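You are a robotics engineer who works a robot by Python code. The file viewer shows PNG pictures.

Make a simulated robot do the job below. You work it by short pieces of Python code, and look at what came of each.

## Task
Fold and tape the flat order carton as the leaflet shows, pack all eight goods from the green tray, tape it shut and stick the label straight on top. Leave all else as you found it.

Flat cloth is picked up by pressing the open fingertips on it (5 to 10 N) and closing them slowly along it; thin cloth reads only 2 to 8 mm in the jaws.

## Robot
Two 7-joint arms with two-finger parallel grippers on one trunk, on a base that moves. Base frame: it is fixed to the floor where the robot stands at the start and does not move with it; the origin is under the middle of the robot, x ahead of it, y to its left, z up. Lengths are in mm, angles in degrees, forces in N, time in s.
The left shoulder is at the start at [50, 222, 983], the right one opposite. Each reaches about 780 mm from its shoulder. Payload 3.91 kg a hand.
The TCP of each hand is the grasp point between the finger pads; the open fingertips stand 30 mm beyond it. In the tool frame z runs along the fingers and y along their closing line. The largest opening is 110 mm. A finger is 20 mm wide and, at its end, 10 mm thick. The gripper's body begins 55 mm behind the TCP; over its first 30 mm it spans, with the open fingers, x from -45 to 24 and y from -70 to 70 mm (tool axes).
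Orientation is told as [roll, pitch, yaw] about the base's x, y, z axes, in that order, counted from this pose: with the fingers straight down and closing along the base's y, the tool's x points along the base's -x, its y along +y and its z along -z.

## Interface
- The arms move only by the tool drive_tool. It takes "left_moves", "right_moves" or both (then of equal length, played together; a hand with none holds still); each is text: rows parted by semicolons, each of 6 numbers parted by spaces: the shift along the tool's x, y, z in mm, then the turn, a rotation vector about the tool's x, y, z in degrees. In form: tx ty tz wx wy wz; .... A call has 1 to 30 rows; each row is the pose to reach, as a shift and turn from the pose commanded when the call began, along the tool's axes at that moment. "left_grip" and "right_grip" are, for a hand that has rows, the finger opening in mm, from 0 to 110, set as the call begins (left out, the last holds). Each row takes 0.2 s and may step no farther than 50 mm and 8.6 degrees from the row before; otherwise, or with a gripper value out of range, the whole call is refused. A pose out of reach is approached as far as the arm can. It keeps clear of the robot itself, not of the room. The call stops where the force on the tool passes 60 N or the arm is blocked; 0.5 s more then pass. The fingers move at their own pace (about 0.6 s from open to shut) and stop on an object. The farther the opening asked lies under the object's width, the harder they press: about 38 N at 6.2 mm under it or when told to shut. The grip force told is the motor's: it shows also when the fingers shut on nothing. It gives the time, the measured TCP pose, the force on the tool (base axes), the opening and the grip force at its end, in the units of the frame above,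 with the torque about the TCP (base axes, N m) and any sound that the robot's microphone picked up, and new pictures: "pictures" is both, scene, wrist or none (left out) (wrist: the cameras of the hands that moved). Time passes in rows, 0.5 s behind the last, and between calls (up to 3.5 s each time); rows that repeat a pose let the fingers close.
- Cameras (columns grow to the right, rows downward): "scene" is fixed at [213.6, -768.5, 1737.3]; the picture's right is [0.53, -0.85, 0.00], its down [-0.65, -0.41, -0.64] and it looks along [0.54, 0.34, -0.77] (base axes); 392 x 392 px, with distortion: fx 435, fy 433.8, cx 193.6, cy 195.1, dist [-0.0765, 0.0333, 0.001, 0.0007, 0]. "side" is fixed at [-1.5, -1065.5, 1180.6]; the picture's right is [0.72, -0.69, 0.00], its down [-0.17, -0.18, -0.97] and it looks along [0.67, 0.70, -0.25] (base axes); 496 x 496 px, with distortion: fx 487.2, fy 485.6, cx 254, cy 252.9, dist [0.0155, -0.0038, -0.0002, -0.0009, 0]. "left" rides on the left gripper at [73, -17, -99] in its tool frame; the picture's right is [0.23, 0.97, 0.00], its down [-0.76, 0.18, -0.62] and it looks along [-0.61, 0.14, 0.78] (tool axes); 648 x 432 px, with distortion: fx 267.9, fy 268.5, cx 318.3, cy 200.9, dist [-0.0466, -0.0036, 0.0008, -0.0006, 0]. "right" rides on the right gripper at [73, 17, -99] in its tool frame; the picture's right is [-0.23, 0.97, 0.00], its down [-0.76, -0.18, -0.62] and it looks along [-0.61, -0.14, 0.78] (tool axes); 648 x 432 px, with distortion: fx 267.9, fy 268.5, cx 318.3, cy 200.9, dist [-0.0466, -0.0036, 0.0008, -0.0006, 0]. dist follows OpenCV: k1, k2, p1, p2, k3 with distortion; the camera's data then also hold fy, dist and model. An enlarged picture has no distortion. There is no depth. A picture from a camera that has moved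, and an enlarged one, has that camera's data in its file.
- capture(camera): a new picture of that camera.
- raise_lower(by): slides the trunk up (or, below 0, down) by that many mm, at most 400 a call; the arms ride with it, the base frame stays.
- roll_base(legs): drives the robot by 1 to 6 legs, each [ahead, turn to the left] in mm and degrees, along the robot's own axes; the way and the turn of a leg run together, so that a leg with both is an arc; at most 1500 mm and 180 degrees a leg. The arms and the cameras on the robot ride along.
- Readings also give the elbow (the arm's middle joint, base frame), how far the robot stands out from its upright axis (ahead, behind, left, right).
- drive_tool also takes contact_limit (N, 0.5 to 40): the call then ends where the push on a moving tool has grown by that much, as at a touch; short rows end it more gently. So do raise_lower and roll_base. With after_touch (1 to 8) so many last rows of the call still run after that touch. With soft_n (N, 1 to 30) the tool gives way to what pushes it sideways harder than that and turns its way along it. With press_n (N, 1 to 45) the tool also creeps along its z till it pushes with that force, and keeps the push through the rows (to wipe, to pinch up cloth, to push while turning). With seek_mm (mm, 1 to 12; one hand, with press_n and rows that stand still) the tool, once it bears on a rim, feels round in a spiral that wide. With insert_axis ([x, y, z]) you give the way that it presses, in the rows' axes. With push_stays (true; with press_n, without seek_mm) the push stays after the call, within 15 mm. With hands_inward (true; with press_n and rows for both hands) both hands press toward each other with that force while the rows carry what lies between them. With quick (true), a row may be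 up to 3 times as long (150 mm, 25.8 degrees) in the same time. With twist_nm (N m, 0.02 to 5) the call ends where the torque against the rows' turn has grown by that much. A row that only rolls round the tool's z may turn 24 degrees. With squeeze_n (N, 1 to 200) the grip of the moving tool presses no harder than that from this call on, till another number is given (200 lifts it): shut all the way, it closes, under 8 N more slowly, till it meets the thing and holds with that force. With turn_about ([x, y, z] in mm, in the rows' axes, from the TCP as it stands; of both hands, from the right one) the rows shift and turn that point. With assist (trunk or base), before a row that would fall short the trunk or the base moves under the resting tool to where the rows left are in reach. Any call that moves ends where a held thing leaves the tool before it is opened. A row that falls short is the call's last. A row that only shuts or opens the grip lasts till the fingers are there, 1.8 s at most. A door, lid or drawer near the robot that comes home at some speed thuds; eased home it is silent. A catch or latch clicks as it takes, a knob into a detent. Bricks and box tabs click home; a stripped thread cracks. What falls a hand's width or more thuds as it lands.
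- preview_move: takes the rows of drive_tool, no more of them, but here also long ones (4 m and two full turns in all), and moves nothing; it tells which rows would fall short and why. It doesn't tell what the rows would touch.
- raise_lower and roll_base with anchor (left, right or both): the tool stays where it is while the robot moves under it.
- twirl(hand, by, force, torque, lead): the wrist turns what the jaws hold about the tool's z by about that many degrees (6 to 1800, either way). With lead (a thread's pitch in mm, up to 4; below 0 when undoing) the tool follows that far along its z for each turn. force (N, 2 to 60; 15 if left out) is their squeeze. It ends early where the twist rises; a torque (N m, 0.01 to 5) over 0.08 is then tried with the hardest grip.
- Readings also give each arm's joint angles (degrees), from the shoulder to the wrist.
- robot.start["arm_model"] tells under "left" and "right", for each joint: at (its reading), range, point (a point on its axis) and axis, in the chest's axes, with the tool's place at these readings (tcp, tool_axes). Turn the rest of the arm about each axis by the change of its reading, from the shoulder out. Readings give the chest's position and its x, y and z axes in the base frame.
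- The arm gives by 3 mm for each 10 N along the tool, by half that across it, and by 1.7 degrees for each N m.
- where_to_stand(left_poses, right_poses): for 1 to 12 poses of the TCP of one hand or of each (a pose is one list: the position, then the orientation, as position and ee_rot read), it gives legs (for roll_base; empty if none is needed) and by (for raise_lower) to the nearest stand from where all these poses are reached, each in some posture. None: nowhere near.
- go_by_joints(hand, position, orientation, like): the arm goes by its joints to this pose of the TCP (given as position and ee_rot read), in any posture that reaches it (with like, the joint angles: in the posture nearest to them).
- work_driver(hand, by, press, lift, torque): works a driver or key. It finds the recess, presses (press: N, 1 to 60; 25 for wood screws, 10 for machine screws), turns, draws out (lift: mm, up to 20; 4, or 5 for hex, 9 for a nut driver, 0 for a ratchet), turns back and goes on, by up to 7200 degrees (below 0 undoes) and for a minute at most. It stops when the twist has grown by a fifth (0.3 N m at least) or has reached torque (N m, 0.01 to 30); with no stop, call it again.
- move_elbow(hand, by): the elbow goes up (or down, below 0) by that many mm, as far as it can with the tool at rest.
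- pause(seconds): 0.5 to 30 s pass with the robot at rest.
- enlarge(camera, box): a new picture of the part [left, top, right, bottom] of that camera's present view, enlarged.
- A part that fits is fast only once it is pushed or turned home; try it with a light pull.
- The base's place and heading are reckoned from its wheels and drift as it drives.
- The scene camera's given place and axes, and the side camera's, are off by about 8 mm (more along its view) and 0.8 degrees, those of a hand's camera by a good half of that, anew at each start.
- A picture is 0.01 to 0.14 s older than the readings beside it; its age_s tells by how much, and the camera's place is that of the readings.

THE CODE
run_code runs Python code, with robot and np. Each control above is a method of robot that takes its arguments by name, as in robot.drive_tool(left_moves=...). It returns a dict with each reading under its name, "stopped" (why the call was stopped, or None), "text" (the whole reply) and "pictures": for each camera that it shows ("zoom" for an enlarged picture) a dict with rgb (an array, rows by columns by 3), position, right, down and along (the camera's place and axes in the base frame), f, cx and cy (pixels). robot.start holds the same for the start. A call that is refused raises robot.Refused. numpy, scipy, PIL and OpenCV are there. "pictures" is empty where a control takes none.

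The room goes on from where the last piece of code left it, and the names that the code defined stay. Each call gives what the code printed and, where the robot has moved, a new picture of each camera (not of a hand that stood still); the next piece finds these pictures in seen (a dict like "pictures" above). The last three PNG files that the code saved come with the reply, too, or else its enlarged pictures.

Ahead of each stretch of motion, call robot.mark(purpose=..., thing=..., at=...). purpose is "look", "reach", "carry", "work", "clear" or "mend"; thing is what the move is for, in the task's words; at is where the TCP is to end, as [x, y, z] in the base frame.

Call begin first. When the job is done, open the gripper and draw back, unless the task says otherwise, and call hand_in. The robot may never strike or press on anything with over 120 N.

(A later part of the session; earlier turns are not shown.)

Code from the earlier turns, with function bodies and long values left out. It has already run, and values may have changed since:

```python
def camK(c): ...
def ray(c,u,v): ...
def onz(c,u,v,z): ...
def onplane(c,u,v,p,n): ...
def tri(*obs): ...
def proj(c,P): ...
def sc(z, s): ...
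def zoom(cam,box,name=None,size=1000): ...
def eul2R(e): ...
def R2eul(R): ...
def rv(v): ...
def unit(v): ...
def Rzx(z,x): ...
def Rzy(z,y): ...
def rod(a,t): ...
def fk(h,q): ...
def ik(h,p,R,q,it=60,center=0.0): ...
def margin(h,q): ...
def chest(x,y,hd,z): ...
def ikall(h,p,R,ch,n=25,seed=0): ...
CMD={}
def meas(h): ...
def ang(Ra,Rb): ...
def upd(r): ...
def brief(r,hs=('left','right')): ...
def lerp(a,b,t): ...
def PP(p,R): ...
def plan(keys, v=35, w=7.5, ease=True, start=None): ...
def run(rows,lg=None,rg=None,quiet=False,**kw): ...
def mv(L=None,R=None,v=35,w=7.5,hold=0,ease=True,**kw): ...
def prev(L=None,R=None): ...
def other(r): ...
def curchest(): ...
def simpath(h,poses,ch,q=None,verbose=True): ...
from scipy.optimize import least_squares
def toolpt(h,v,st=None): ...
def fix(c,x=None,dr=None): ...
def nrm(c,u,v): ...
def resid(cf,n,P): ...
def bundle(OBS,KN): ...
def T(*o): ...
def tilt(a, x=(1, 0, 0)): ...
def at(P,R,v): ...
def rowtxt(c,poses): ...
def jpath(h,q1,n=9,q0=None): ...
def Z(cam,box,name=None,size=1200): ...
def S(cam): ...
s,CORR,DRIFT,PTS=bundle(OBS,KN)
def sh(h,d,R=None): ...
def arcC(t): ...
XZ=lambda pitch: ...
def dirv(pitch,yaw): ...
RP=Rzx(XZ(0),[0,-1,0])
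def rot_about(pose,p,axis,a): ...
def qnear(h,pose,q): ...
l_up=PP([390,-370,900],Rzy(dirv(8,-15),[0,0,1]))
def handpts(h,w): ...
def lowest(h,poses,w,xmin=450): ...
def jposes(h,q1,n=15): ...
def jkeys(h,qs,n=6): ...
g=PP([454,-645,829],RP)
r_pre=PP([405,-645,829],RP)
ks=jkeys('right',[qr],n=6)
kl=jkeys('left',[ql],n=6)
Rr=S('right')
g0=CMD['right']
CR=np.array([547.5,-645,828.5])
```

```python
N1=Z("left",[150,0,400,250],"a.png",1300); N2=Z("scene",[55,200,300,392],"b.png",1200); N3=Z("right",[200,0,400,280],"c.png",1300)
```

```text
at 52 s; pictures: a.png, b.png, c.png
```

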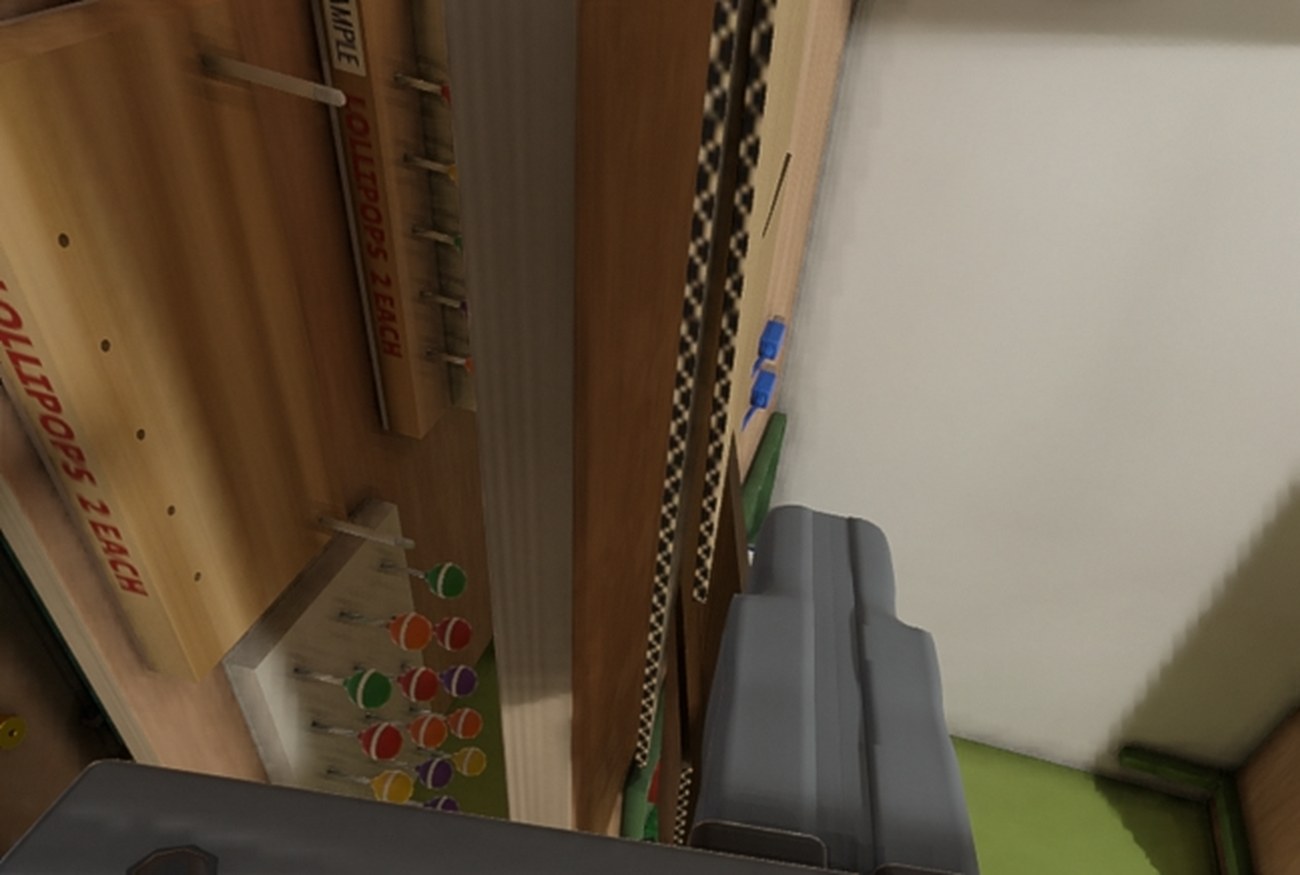

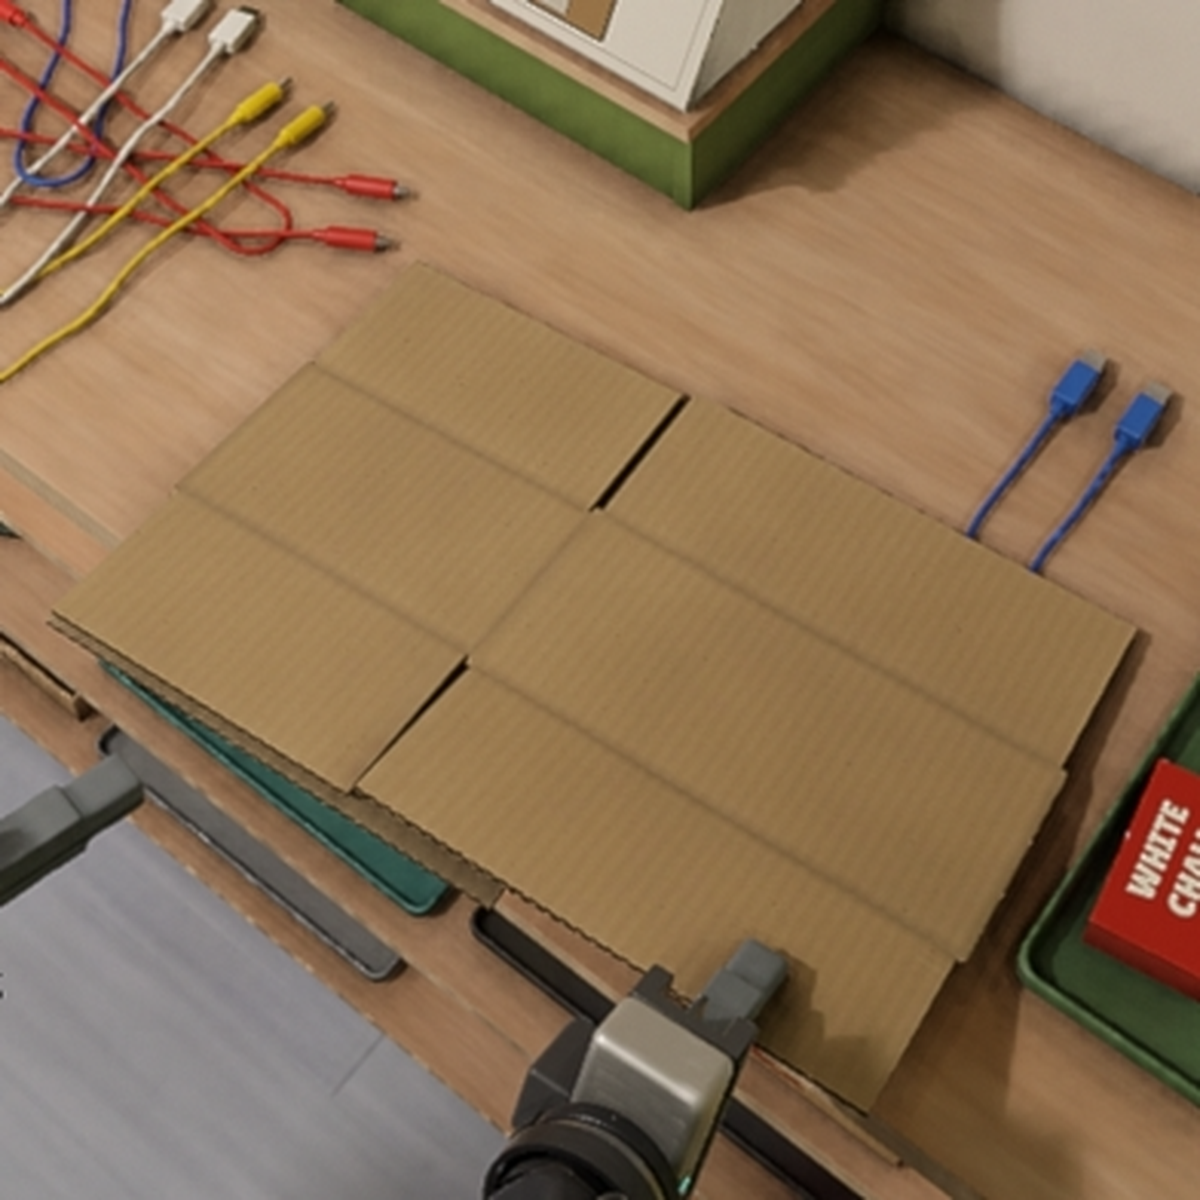

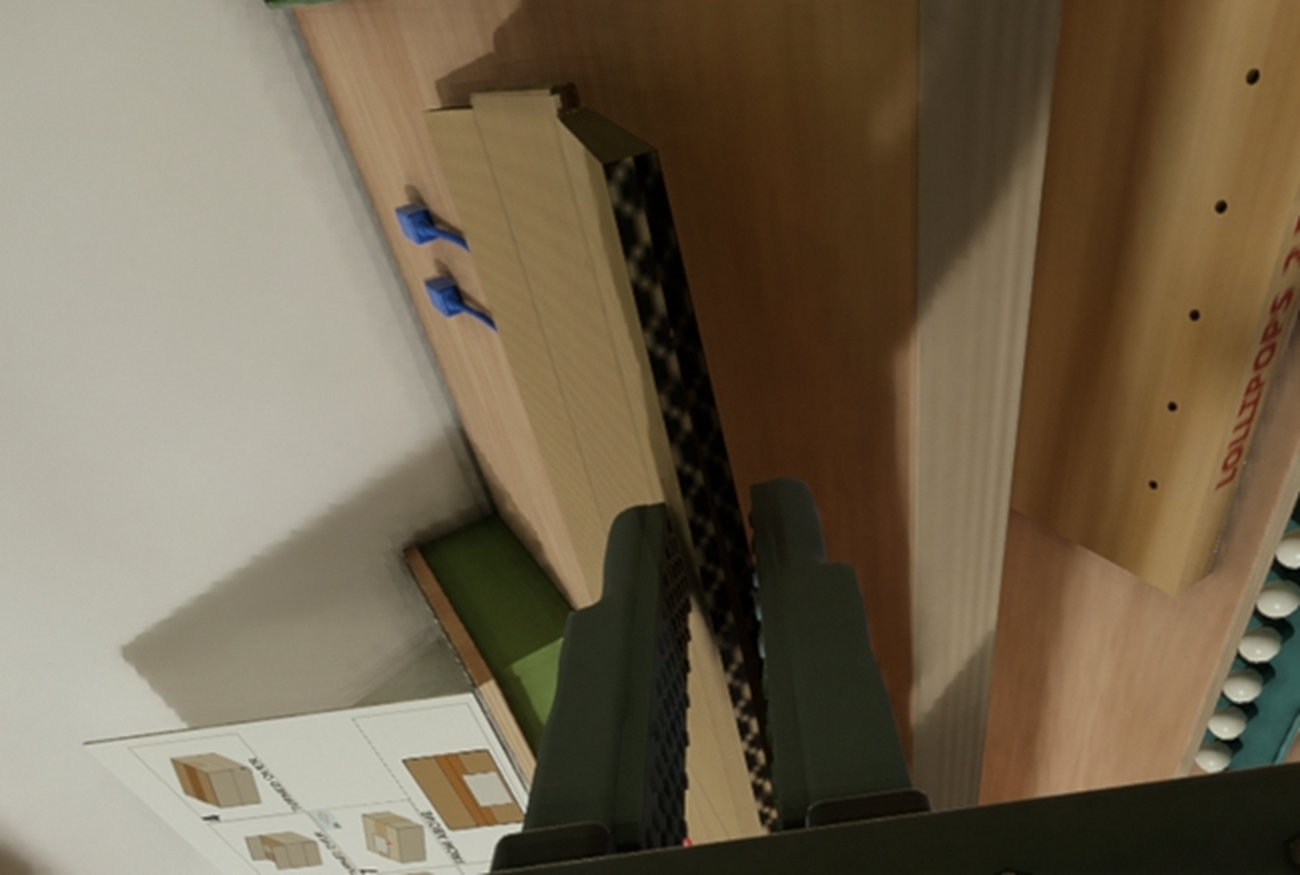

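```python
def fitdrift(obs):
    # obs: list of (fixed-camera image,u,v,P known in the present frame)
    global DRIFT
    def f(d): return np.concatenate([(lambda ez:ez[0]*ez[1])(resid(fix(c,None,d),nrm(c,u,v),np.array(P,float))) for c,u,v,P in obs]+[(d-DRIFT)/[15,15,1.0]])
    s=least_squares(f,DRIFT); print('drift',DRIFT,'->',s.x,'res',s.fun[:-3]); return s.x
print('lower long corner',T((N1,640,765),(N2,492,908)))
print('upper short corner',T((N1,700,602),(N2,348,793)))
print('upper long corner',onplane(fix(N2),357,788,[0,-457.5,0],[0,1,0]))
print('slot in',T((N1,735,432),(N2,467,657)))
print('R nr corner',T((N3,604,163),(N2,868,1112)))
print('R cn',T((N3,556,90),(N2,963,962)),'cf',T((N3,473,93),(N2,1065,770)),'fr',T((N3,427,110),(N2,1136,627)))
print('lower edge',[onplane(fix(N1),u,v,[457,0,0],[1,0,0]) for u,v in[(640,765),(668,520),(725,10)]])
print('L tip in scene',proj(fix(N2),toolpt('left',[0,10,30])),proj(fix(N2),toolpt('left',[0,-10,30])), CMD['left'][1])
```

```text
lower long corner (array([ 465.4, -530.4,  858. ]), [0.5, 0.5])
upper short corner (array([ 470.1, -450.5,  870.3]), [0.2, 0.2])
upper long corner [ 469.8 -457.5  883.6]
slot in (array([ 553.4, -455.3,  861.6]), [2.5, 2.5])
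R nr corner (array([ 469.9, -709.4,  880.4]), [0.5, 0.5])
R cn (array([ 554.8, -712.4,  851.2]), [0.5, 0.5]) cf (array([ 666.7, -711.6,  834.5]), [0.1, 0.1]) fr (array([ 757. , -708.4,  828. ]), [0.4, 0.4])
lower edge [array([ 457. , -515.6,  860.5]), array([ 457. , -412.7,  863.3]), array([ 457. , -318.6,  865.8])]
L tip in scene [[130.5 766.1]] [[133.4 790.4]] [[ 0.3  0.1  1. ]
 [ 1.  -0.  -0.3]
 [ 0.   1.  -0.1]]
at 52 s; pictures: none, as the robot has not moved
```

```python
LW=Rzy(dirv(12,-12),[0,0,1]); mouth=np.array([467,-487,870.3])
def tipat(d,dz=0): return at(mouth+LW[:,2]*d+[0,0,dz],LW,[0,0,30])
robot.mark(purpose="reach",thing="mouth between the carton's long flaps",at=tipat(45)[0].tolist())
r=mv(L=[tipat(-12)],v=30)
N1=Z("left",[230,60,420,230],"a.png",1300)
print(toolpt('left',[0,0,30]))
```

```text
t=53.7 stop=None
 l p[427.7, -477.2, 878.5] e[77.9, 0.0, -102.0] F[0.2, 0.4, 0.5] T[0.02, -0.02, 0.01] w0.0 g29.2 q[13, 10, -73, 103, -59, -66, -13]
  left joints allow a turn about the tool's z of: [230.0, -20.0]
[ 456.4 -483.3  872.2]
at 54 s; pictures: scene, left, side, a.png
```

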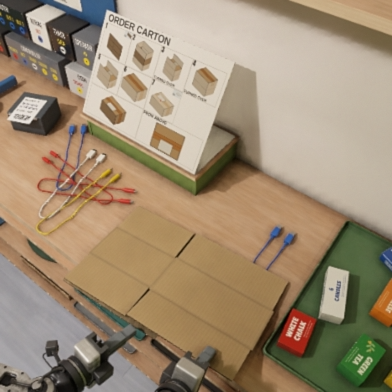

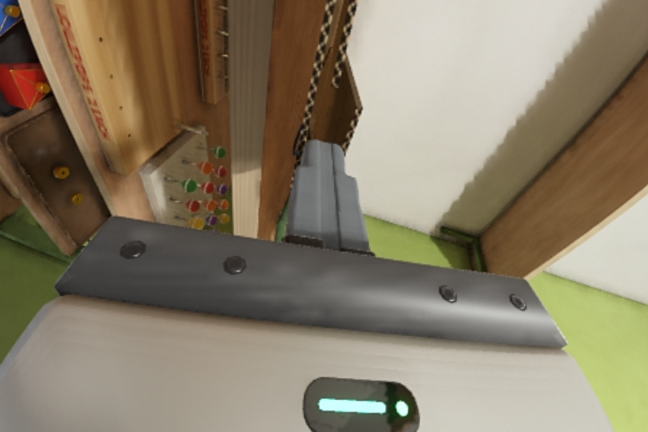

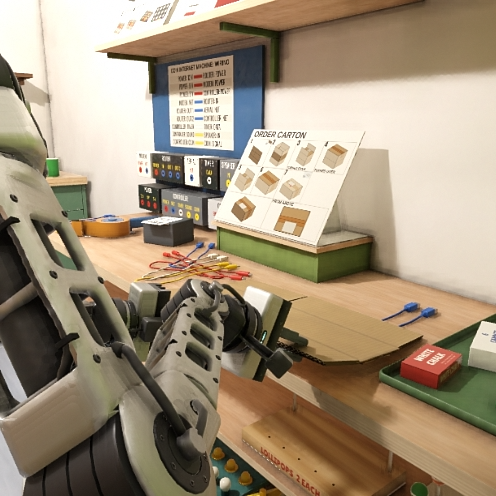

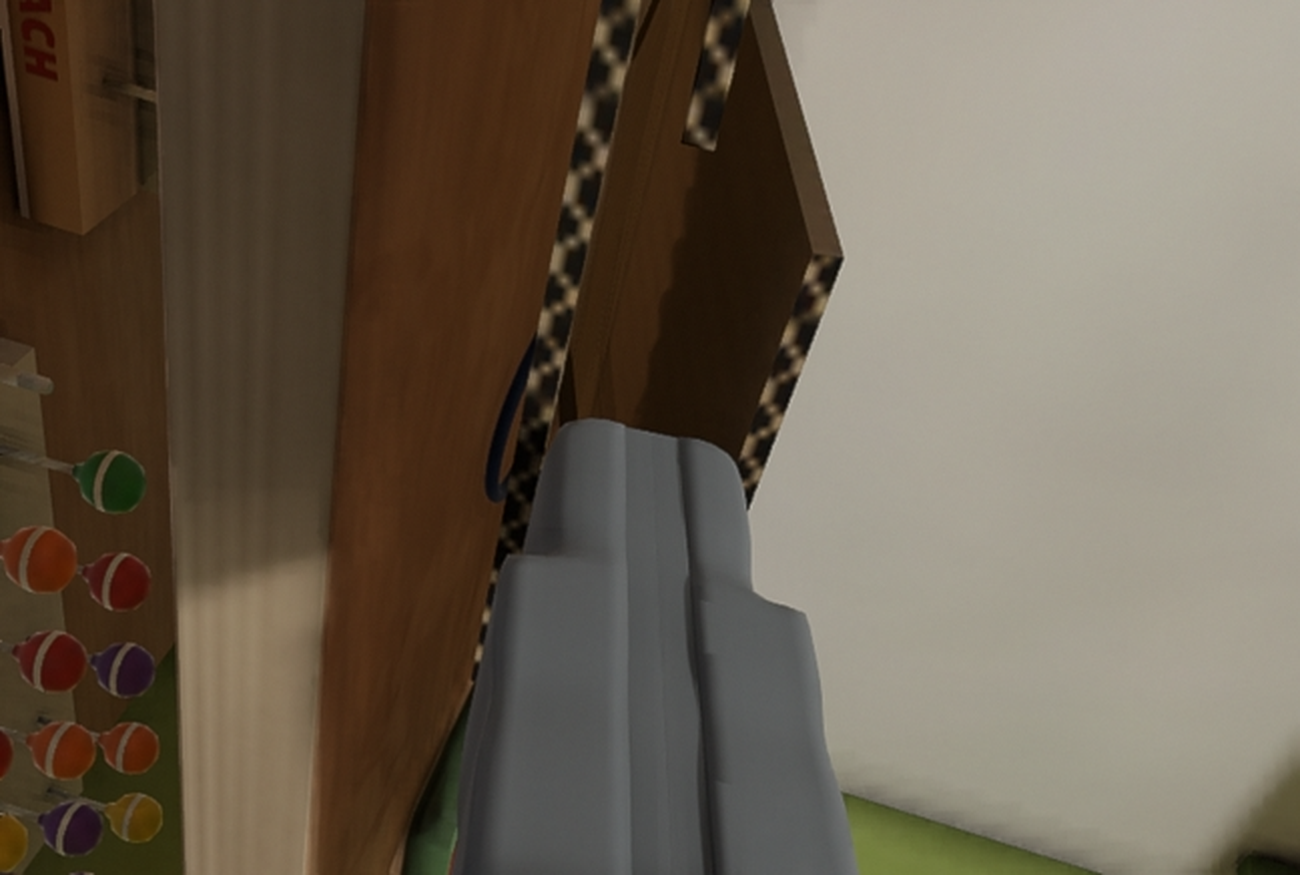

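```python
r=mv(L=[tipat(18)],v=6,ease=False,contact_limit=5)
if not r['stopped']:
    LW2=Rzy(dirv(16,-12),[0,0,1]); t0=mouth+LW[:,2]*18+[0,0,-7.5]
    r=mv(L=[at(t0,LW2,[0,0,30])],v=3,w=1.5,ease=False,contact_limit=12,hold=3); brief(r,['right'])
N1=Z("left",[230,60,420,230],"a.png",1300)
```

```text
t=55.1 stop=stopped in row 4 (left hand): the force on the tool changed by as much as was asked; the commanded pose now lies on the row's line, as far along as the tool got
 l p[439.2, -479.6, 875.9] e[77.9, 0.0, -102.0] F[0.5, 0.0, 0.8] T[-0.02, -0.01, -0.01] w0.0 g28.6 q[14, 10, -73, 101, -58, -66, -12]
  left joints allow a turn about the tool's z of: [230.0, -30.0] | stopped in row 4 (left hand): the force on the tool changed by as much as was asked; the commanded pose now lies on the row's line, as far along as the tool got
at 55 s; pictures: scene, left, side, a.png
```

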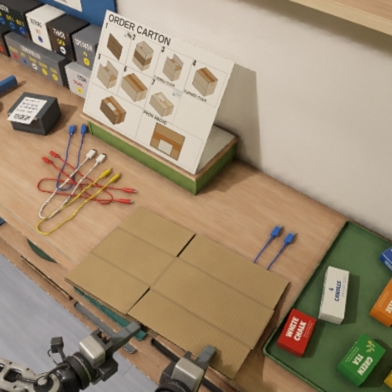

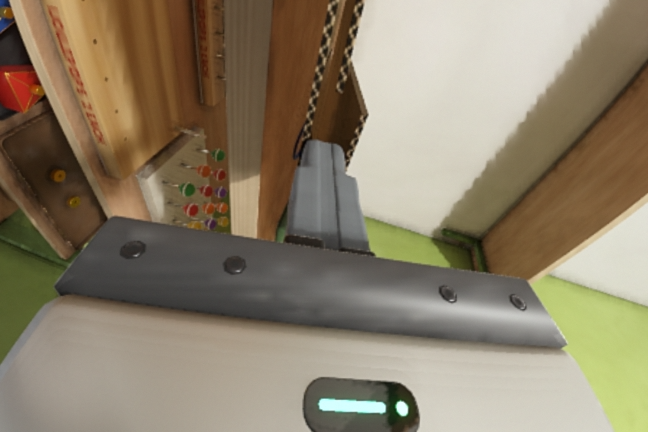

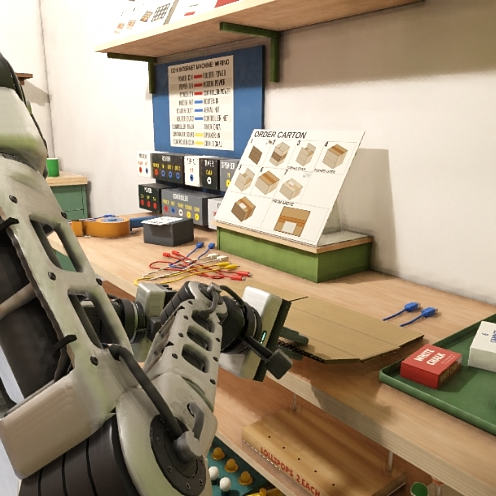

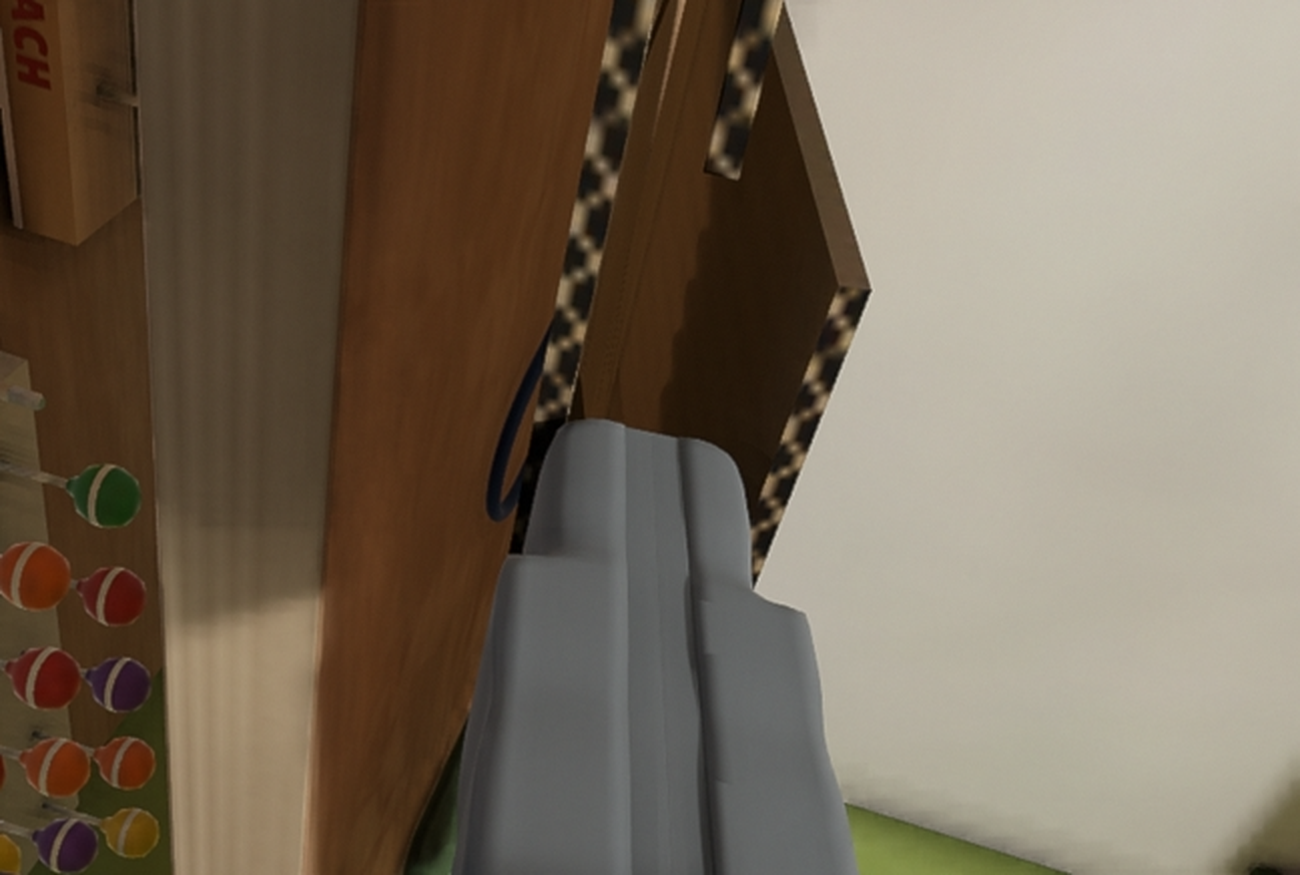

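```python
robot.mark(purpose="mend",thing="mouth between the carton's long flaps",at=[455,-484,868])
L0R=Rzy(dirv(-2,-8),[0,0,1]); tp=lambda p,R=None: at(p,L0R if R is None else R,[0,0,30])
r=mv(L=[tp([463,-486,872],Rzy(dirv(6,-10),[0,0,1])),tp([464,-486,875.5])],v=6,w=5,ease=False,quiet=True)
r=mv(L=[tp([475,-487.5,875.5])],v=1.5,ease=False,contact_limit=2.5)
print(toolpt('left',[0,0,30]))
N1=Z("left",[230,60,420,230],"a.png",1300)
```

```text
t=58.2 stop=stopped in row 8 (left hand): the force on the tool changed by as much as was asked; the commanded pose now lies on the row's line, as far along as the tool got
 l p[440.6, -483.7, 874.8] e[92.1, -0.1, -97.8] F[-0.2, -0.1, -0.6] T[-0.01, -0.03, 0.01] w0.0 g28.6 q[15, 6, -76, 89, -78, -69, 5]
  left joints allow a turn about the tool's z of: [220.0, -90.0] | stopped in row 8 (left hand): the force on the tool changed by as much as was asked; the commanded pose now lies on the row's line, as far along as the tool got
[ 470.3 -487.8  875.9]
at 58 s; pictures: scene, left, side, a.png
```

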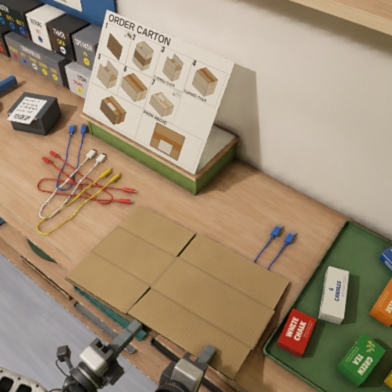

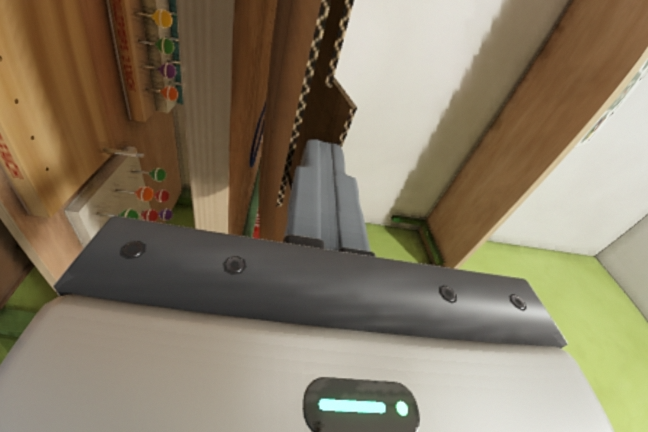

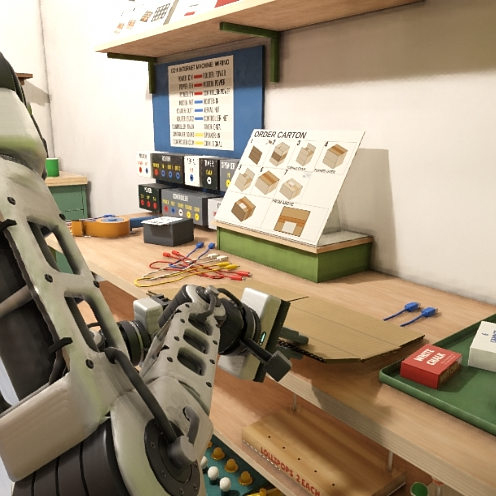

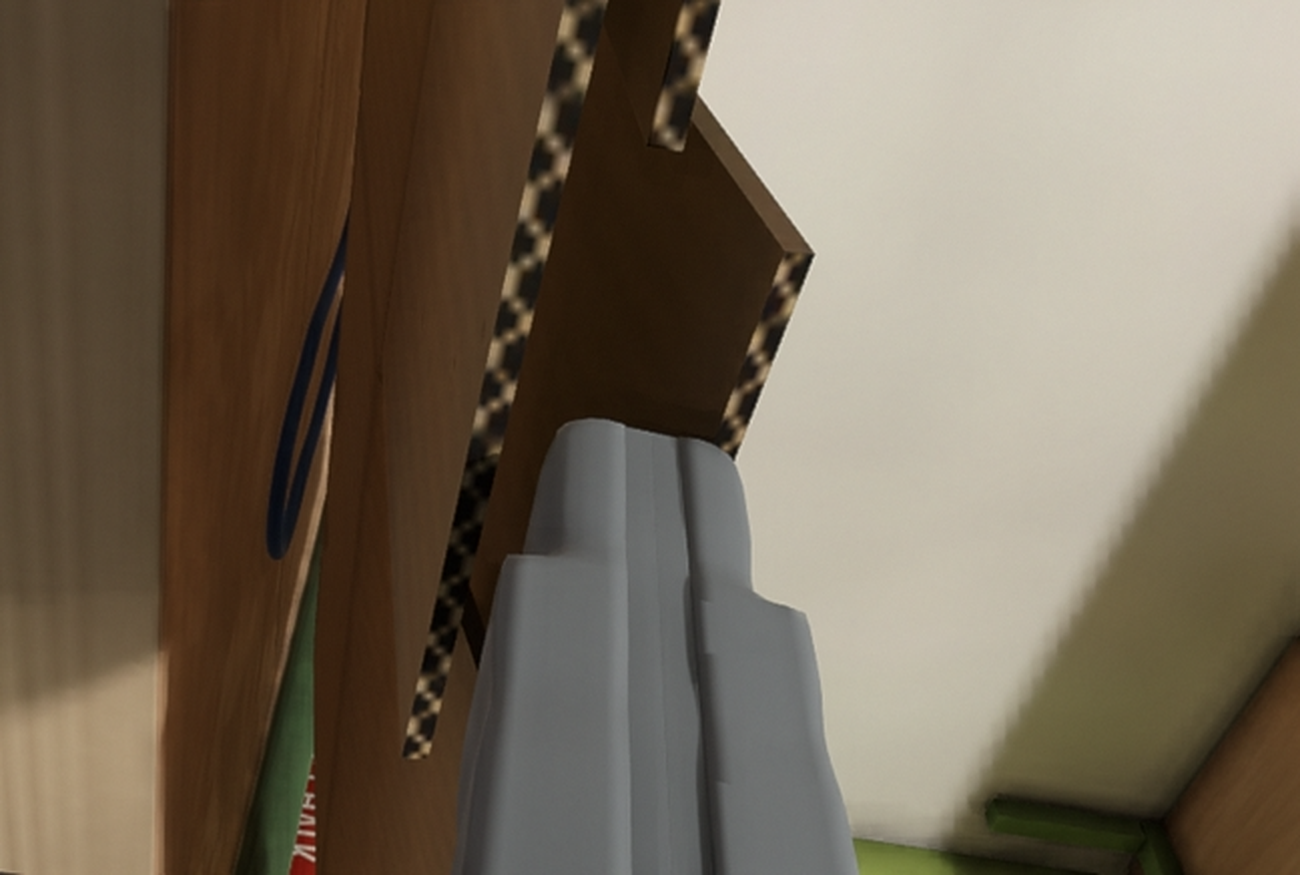

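```python
t0=toolpt('left',[0,0,30])
r=mv(L=[tp(t0+[-0.3,0,-7])],v=2.5,ease=False,hold=2)
r=mv(L=[tp(t0+[5,-0.5,-8]),tp(t0+[14,-1.5,-10],Rzy(dirv(8,-8),[0,0,1]))],v=3,w=3,ease=False,contact_limit=7,hold=2)
print(toolpt('left',[0,0,30])); brief(r,['right'])
N1=Z("left",[230,60,420,230],"a.png",1300)
```

```text
t=59.4 stop=None
 l p[440.8, -482.8, 868.4] e[91.8, 0.2, -98.4] F[-1.0, 0.2, 0.3] T[0.01, -0.03, 0.0] w0.0 g28.9 q[15, 7, -77, 88, -78, -68, 6]
  left joints allow a turn about the tool's z of: [220.0, -90.0]
t=61.2 stop=None
 l p[455.5, -484.6, 871.1] e[81.8, 0.1, -98.3] F[0.0, -0.7, 0.7] T[0.02, -0.01, -0.03] w0.0 g28.4 q[14, 6, -72, 93, -64, -66, -6]
  left joints allow a turn about the tool's z of: [220.0, -40.0]
[ 484.9 -488.9  866.8]
t=61.2 stop=None
 r p[473.0, -643.9, 882.1] e[-63.0, -0.1, 89.6] F[1.5, 0.2, 1.5] T[-0.06, -0.88, -0.04] w12.1 g38.1 q[-1, 46, -36, 124, -19, -53, -25]
  left joints allow a turn about the tool's z of: [220.0, -40.0]
at 61 s; pictures: scene, left, side, a.png
```

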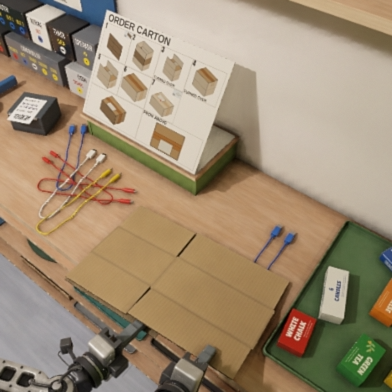

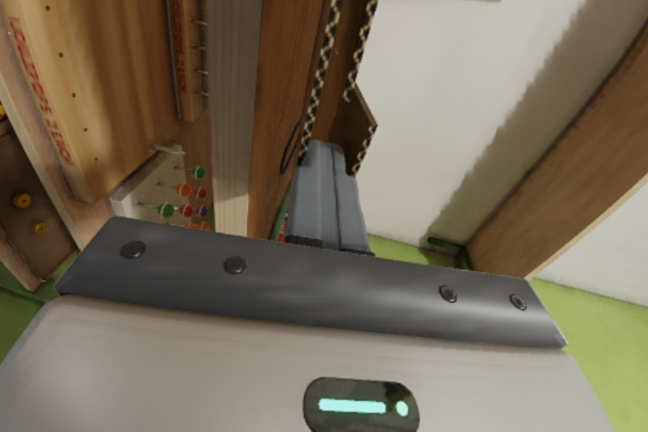

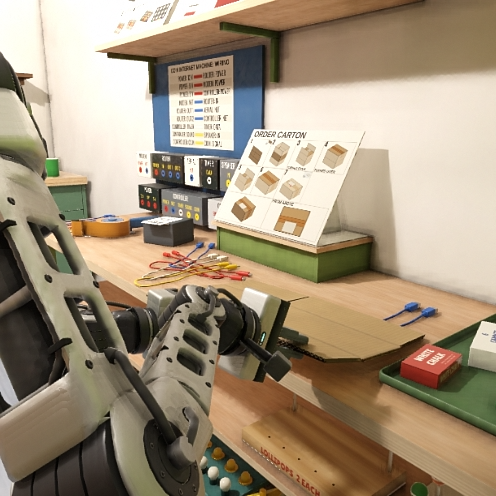

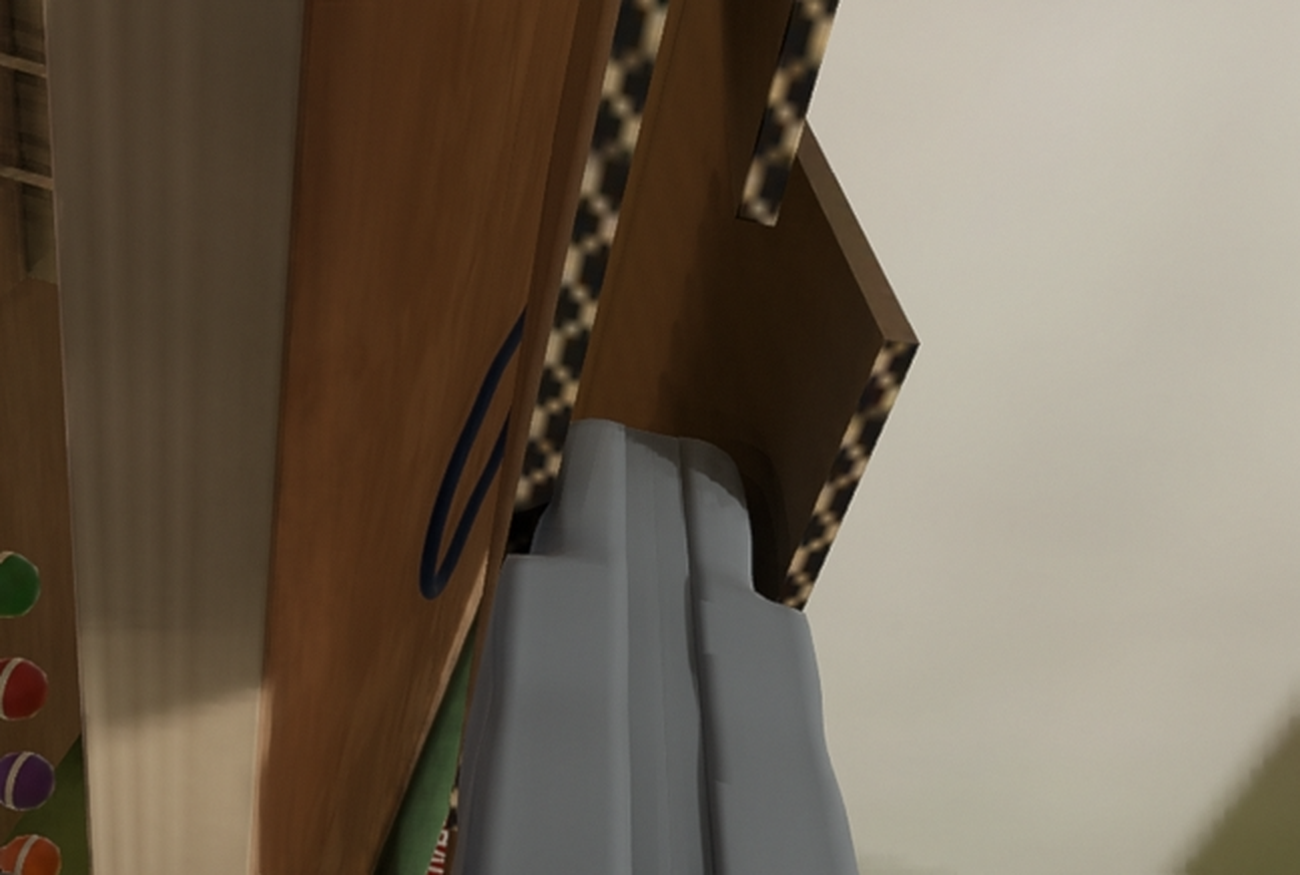

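```python
robot.mark(purpose="reach",thing="inside of the flat carton",at=[490,-490,857])
t0=toolpt('left',[0,0,30]); L2R=Rzy(dirv(16,-8),[0,0,1]); t1=t0+[0,0,-8]
r=mv(L=[tp(t1,L2R),tp(t1+L2R[:,2]*36,L2R)],v=5,w=3,ease=False,contact_limit=8,hold=2)
print(toolpt('left',[0,0,30])); brief(r,['right'])
N1=Z("left",[230,60,420,230],"a.png",1300)
```

```text
t=63.8 stop=stopped in row 10 (left hand): the force on the tool changed by as much as was asked; the commanded pose now lies on the row's line, as far along as the tool got
 l p[483.2, -489.7, 863.6] e[74.3, 0.1, -98.2] F[1.9, -1.4, 2.4] T[-0.01, -0.13, -0.02] w0.0 g28.6 q[17, 3, -67, 91, -53, -63, -14]
  left joints allow a turn about the tool's z of: [230.0, -20.0] | stopped in row 10 (left hand): the force on the tool changed by as much as was asked; the commanded pose now lies on the row's line, as far along as the tool got
[ 511.8 -493.8  855.5]
t=63.8 stop=stopped in row 10 (left hand): the force on the tool changed by as much as was asked; the commanded pose now lies on the row's line, as far along as the tool got
 r p[472.4, -643.4, 880.4] e[-64.6, 0.4, 89.6] F[-1.6, 1.5, -0.4] T[-0.15, -0.68, 0.08] w11.3 g38.0 q[-2, 45, -36, 123, -22, -52, -24]
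  left joints allow a turn about the tool's z of: [230.0, -20.0] | stopped in row 10 (left hand): the force on the tool changed by as much as was asked; the commanded pose now lies on the row's line, as far along as the tool got
at 64 s; pictures: scene, left, side, a.png
```

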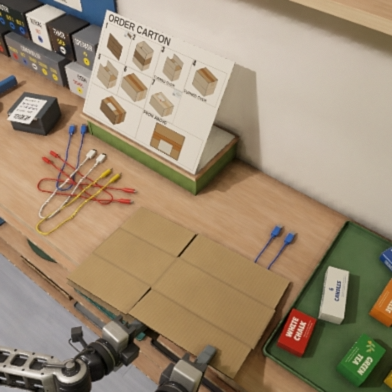

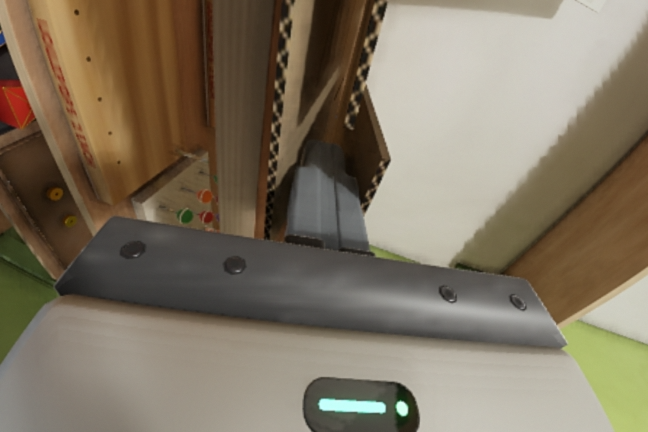

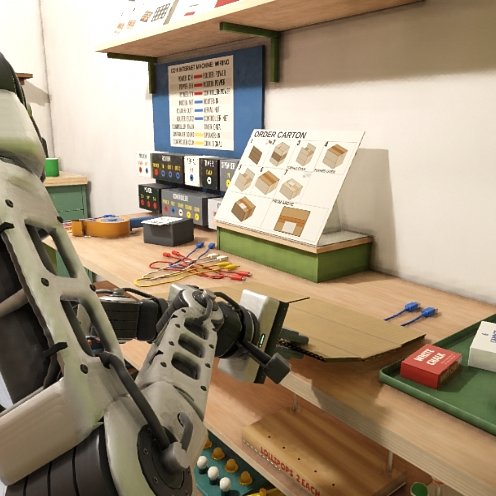

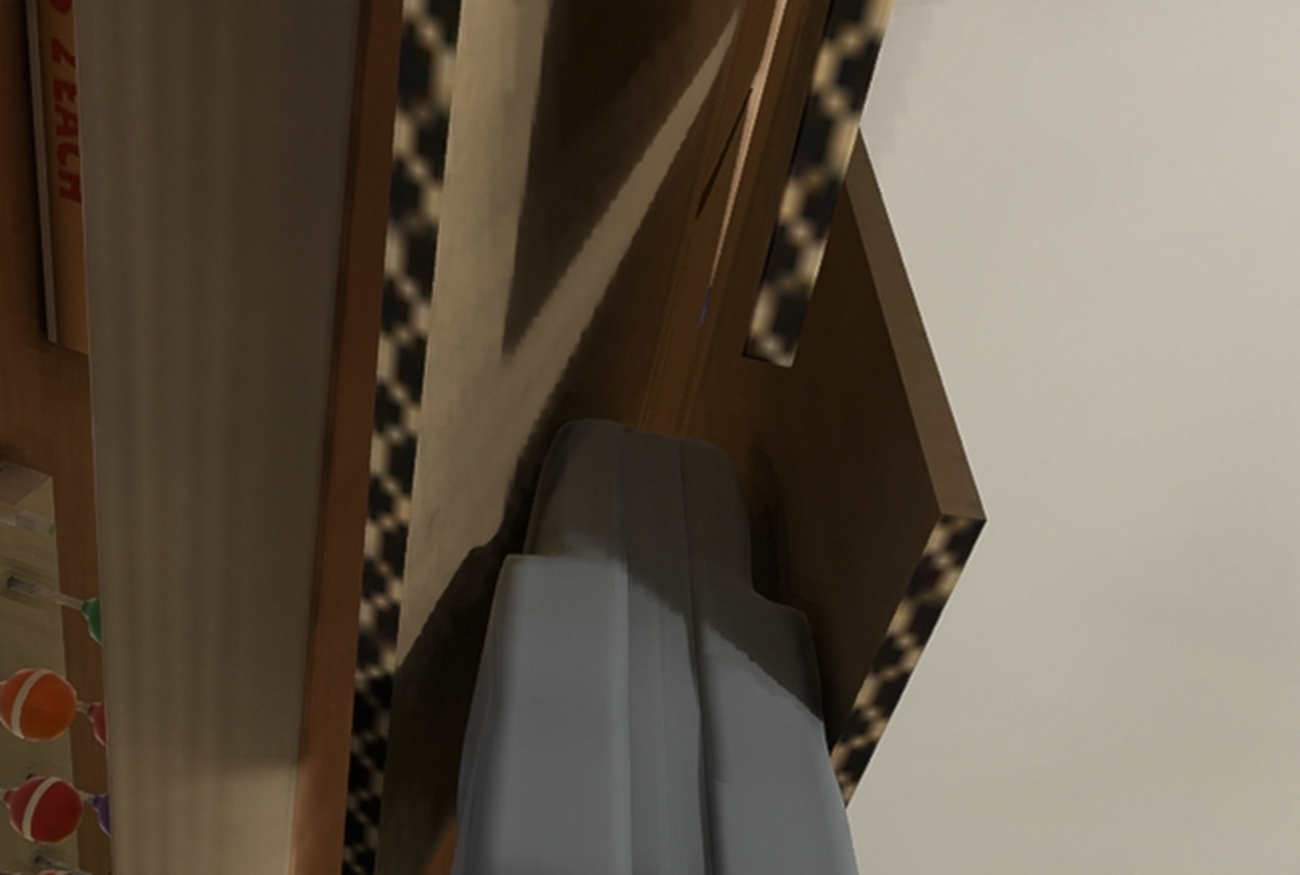

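```python
CMD['right']=meas('right'); c0=CMD['right']
robot.mark(purpose="clear",thing="carton's right flaps",at=(c0[0]-c0[1][:,2]*55).tolist())
rows={'right':[c0,c0]+plan({'right':[(c0[0]-c0[1][:,2]*58+[0,0,-8],c0[1])]},v=20)['right']}
r=run(rows,rg=40,quiet=True)
robot.mark(purpose="work",thing="flat order carton: spread it open",at=[490,-490,870])
t0=toolpt('left',[0,0,30]); L3R=Rzy(dirv(8,-8),[0,0,1])
r=mv(L=[tp(t0+[1,0,1],Rzy(dirv(12,-8),[0,0,1])),tp(t0+[3,0,4],L3R)],v=2,w=2.5,ease=False,lg=50,hold=2)
N1=Z("left",[130,0,520,260],"a.png",1300)
```

```text
!! off target right [2.8 0.9 2.3] 1.4142128587354272
t=66.9 stop=None
 l p[479.8, -489.6, 860.6] e[81.8, 0.0, -98.3] F[-5.7, 1.9, 9.4] T[0.0, -0.04, -0.03] w49.2 g0.1 q[17, 4, -70, 87, -64, -62, -4]
  left joints allow a turn about the tool's z of: [220.0, -40.0]
at 67 s; pictures: scene, right, left, side, a.png
```

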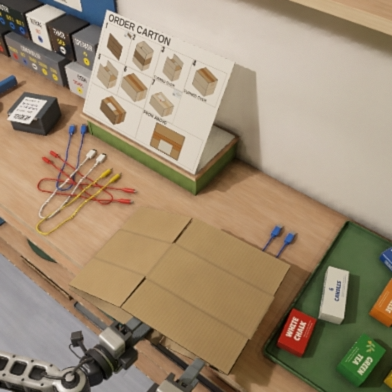

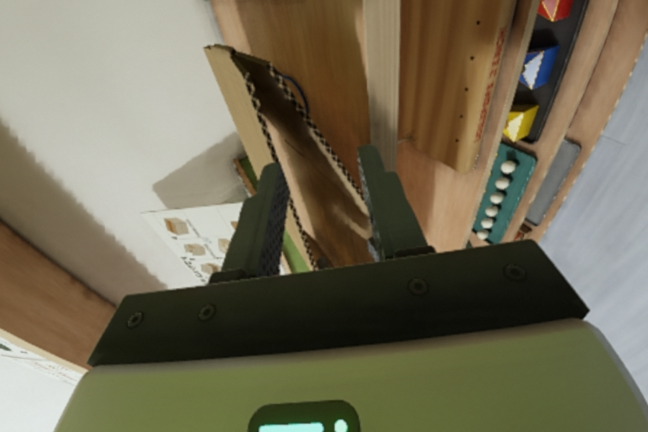

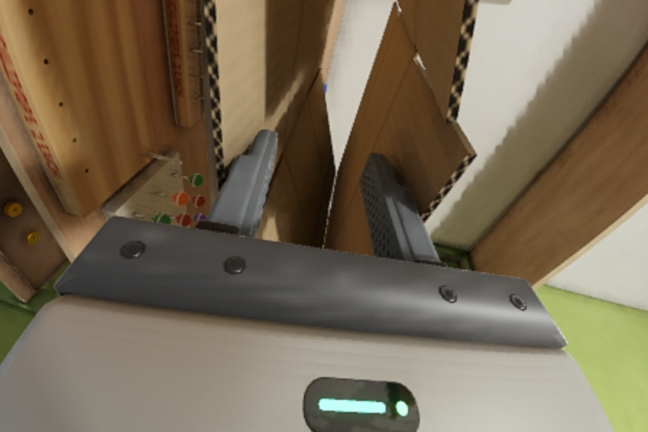

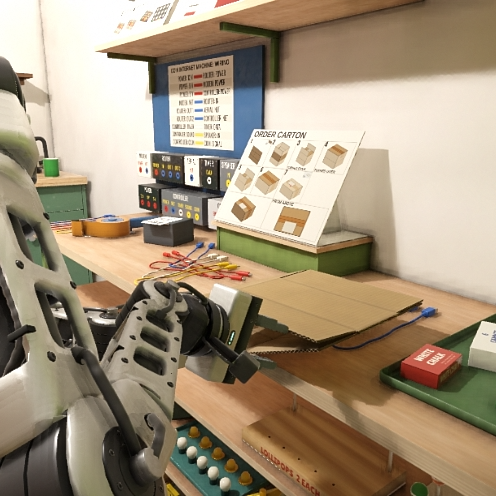

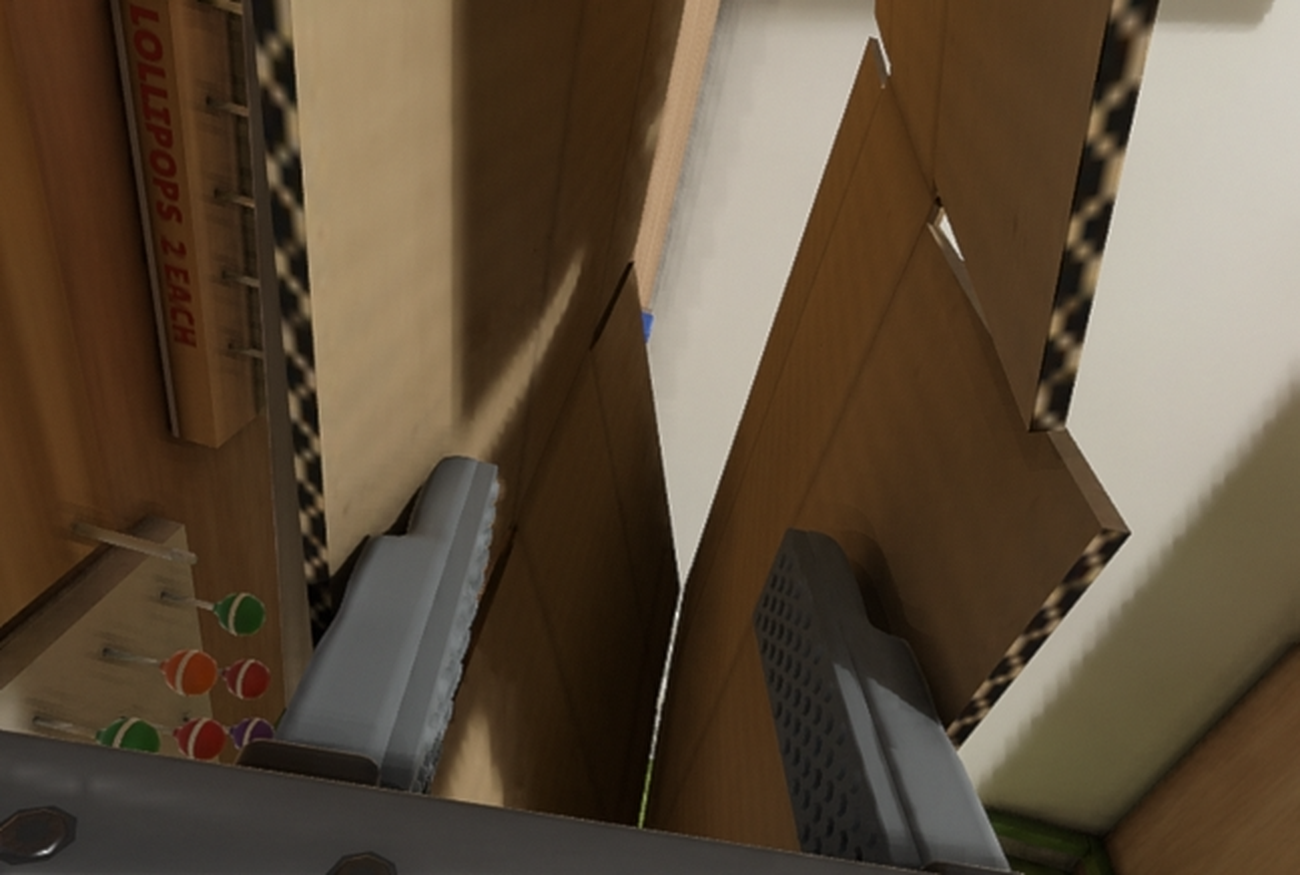

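```python
CMD['left']=meas('left')
robot.mark(purpose="work",thing="flat order carton: spread it open",at=[482,-490,890])
r=run({'left':[sh('left',[2,0,22]),sh('left',[4,0,29]),sh('left',[4,0,29]),sh('left',[4,0,29])]},lg=110)
N1=Z("side",[120,200,430,400],"a.png",1300); N2=Z("scene",[55,170,300,392],"b.png",1200); N3=S('right')
```

```text
t=67.8 stop=None
 l p[484.8, -489.5, 890.0] e[82.1, -0.7, -98.3] F[-4.9, -0.4, 8.4] T[-0.38, -0.06, -0.06] w107.9 g0.0 q[17, 4, -68, 92, -61, -63, -9]
  left joints allow a turn about the tool's z of: [230.0, -40.0]
at 68 s; pictures: scene, left, side, a.png, b.png
```

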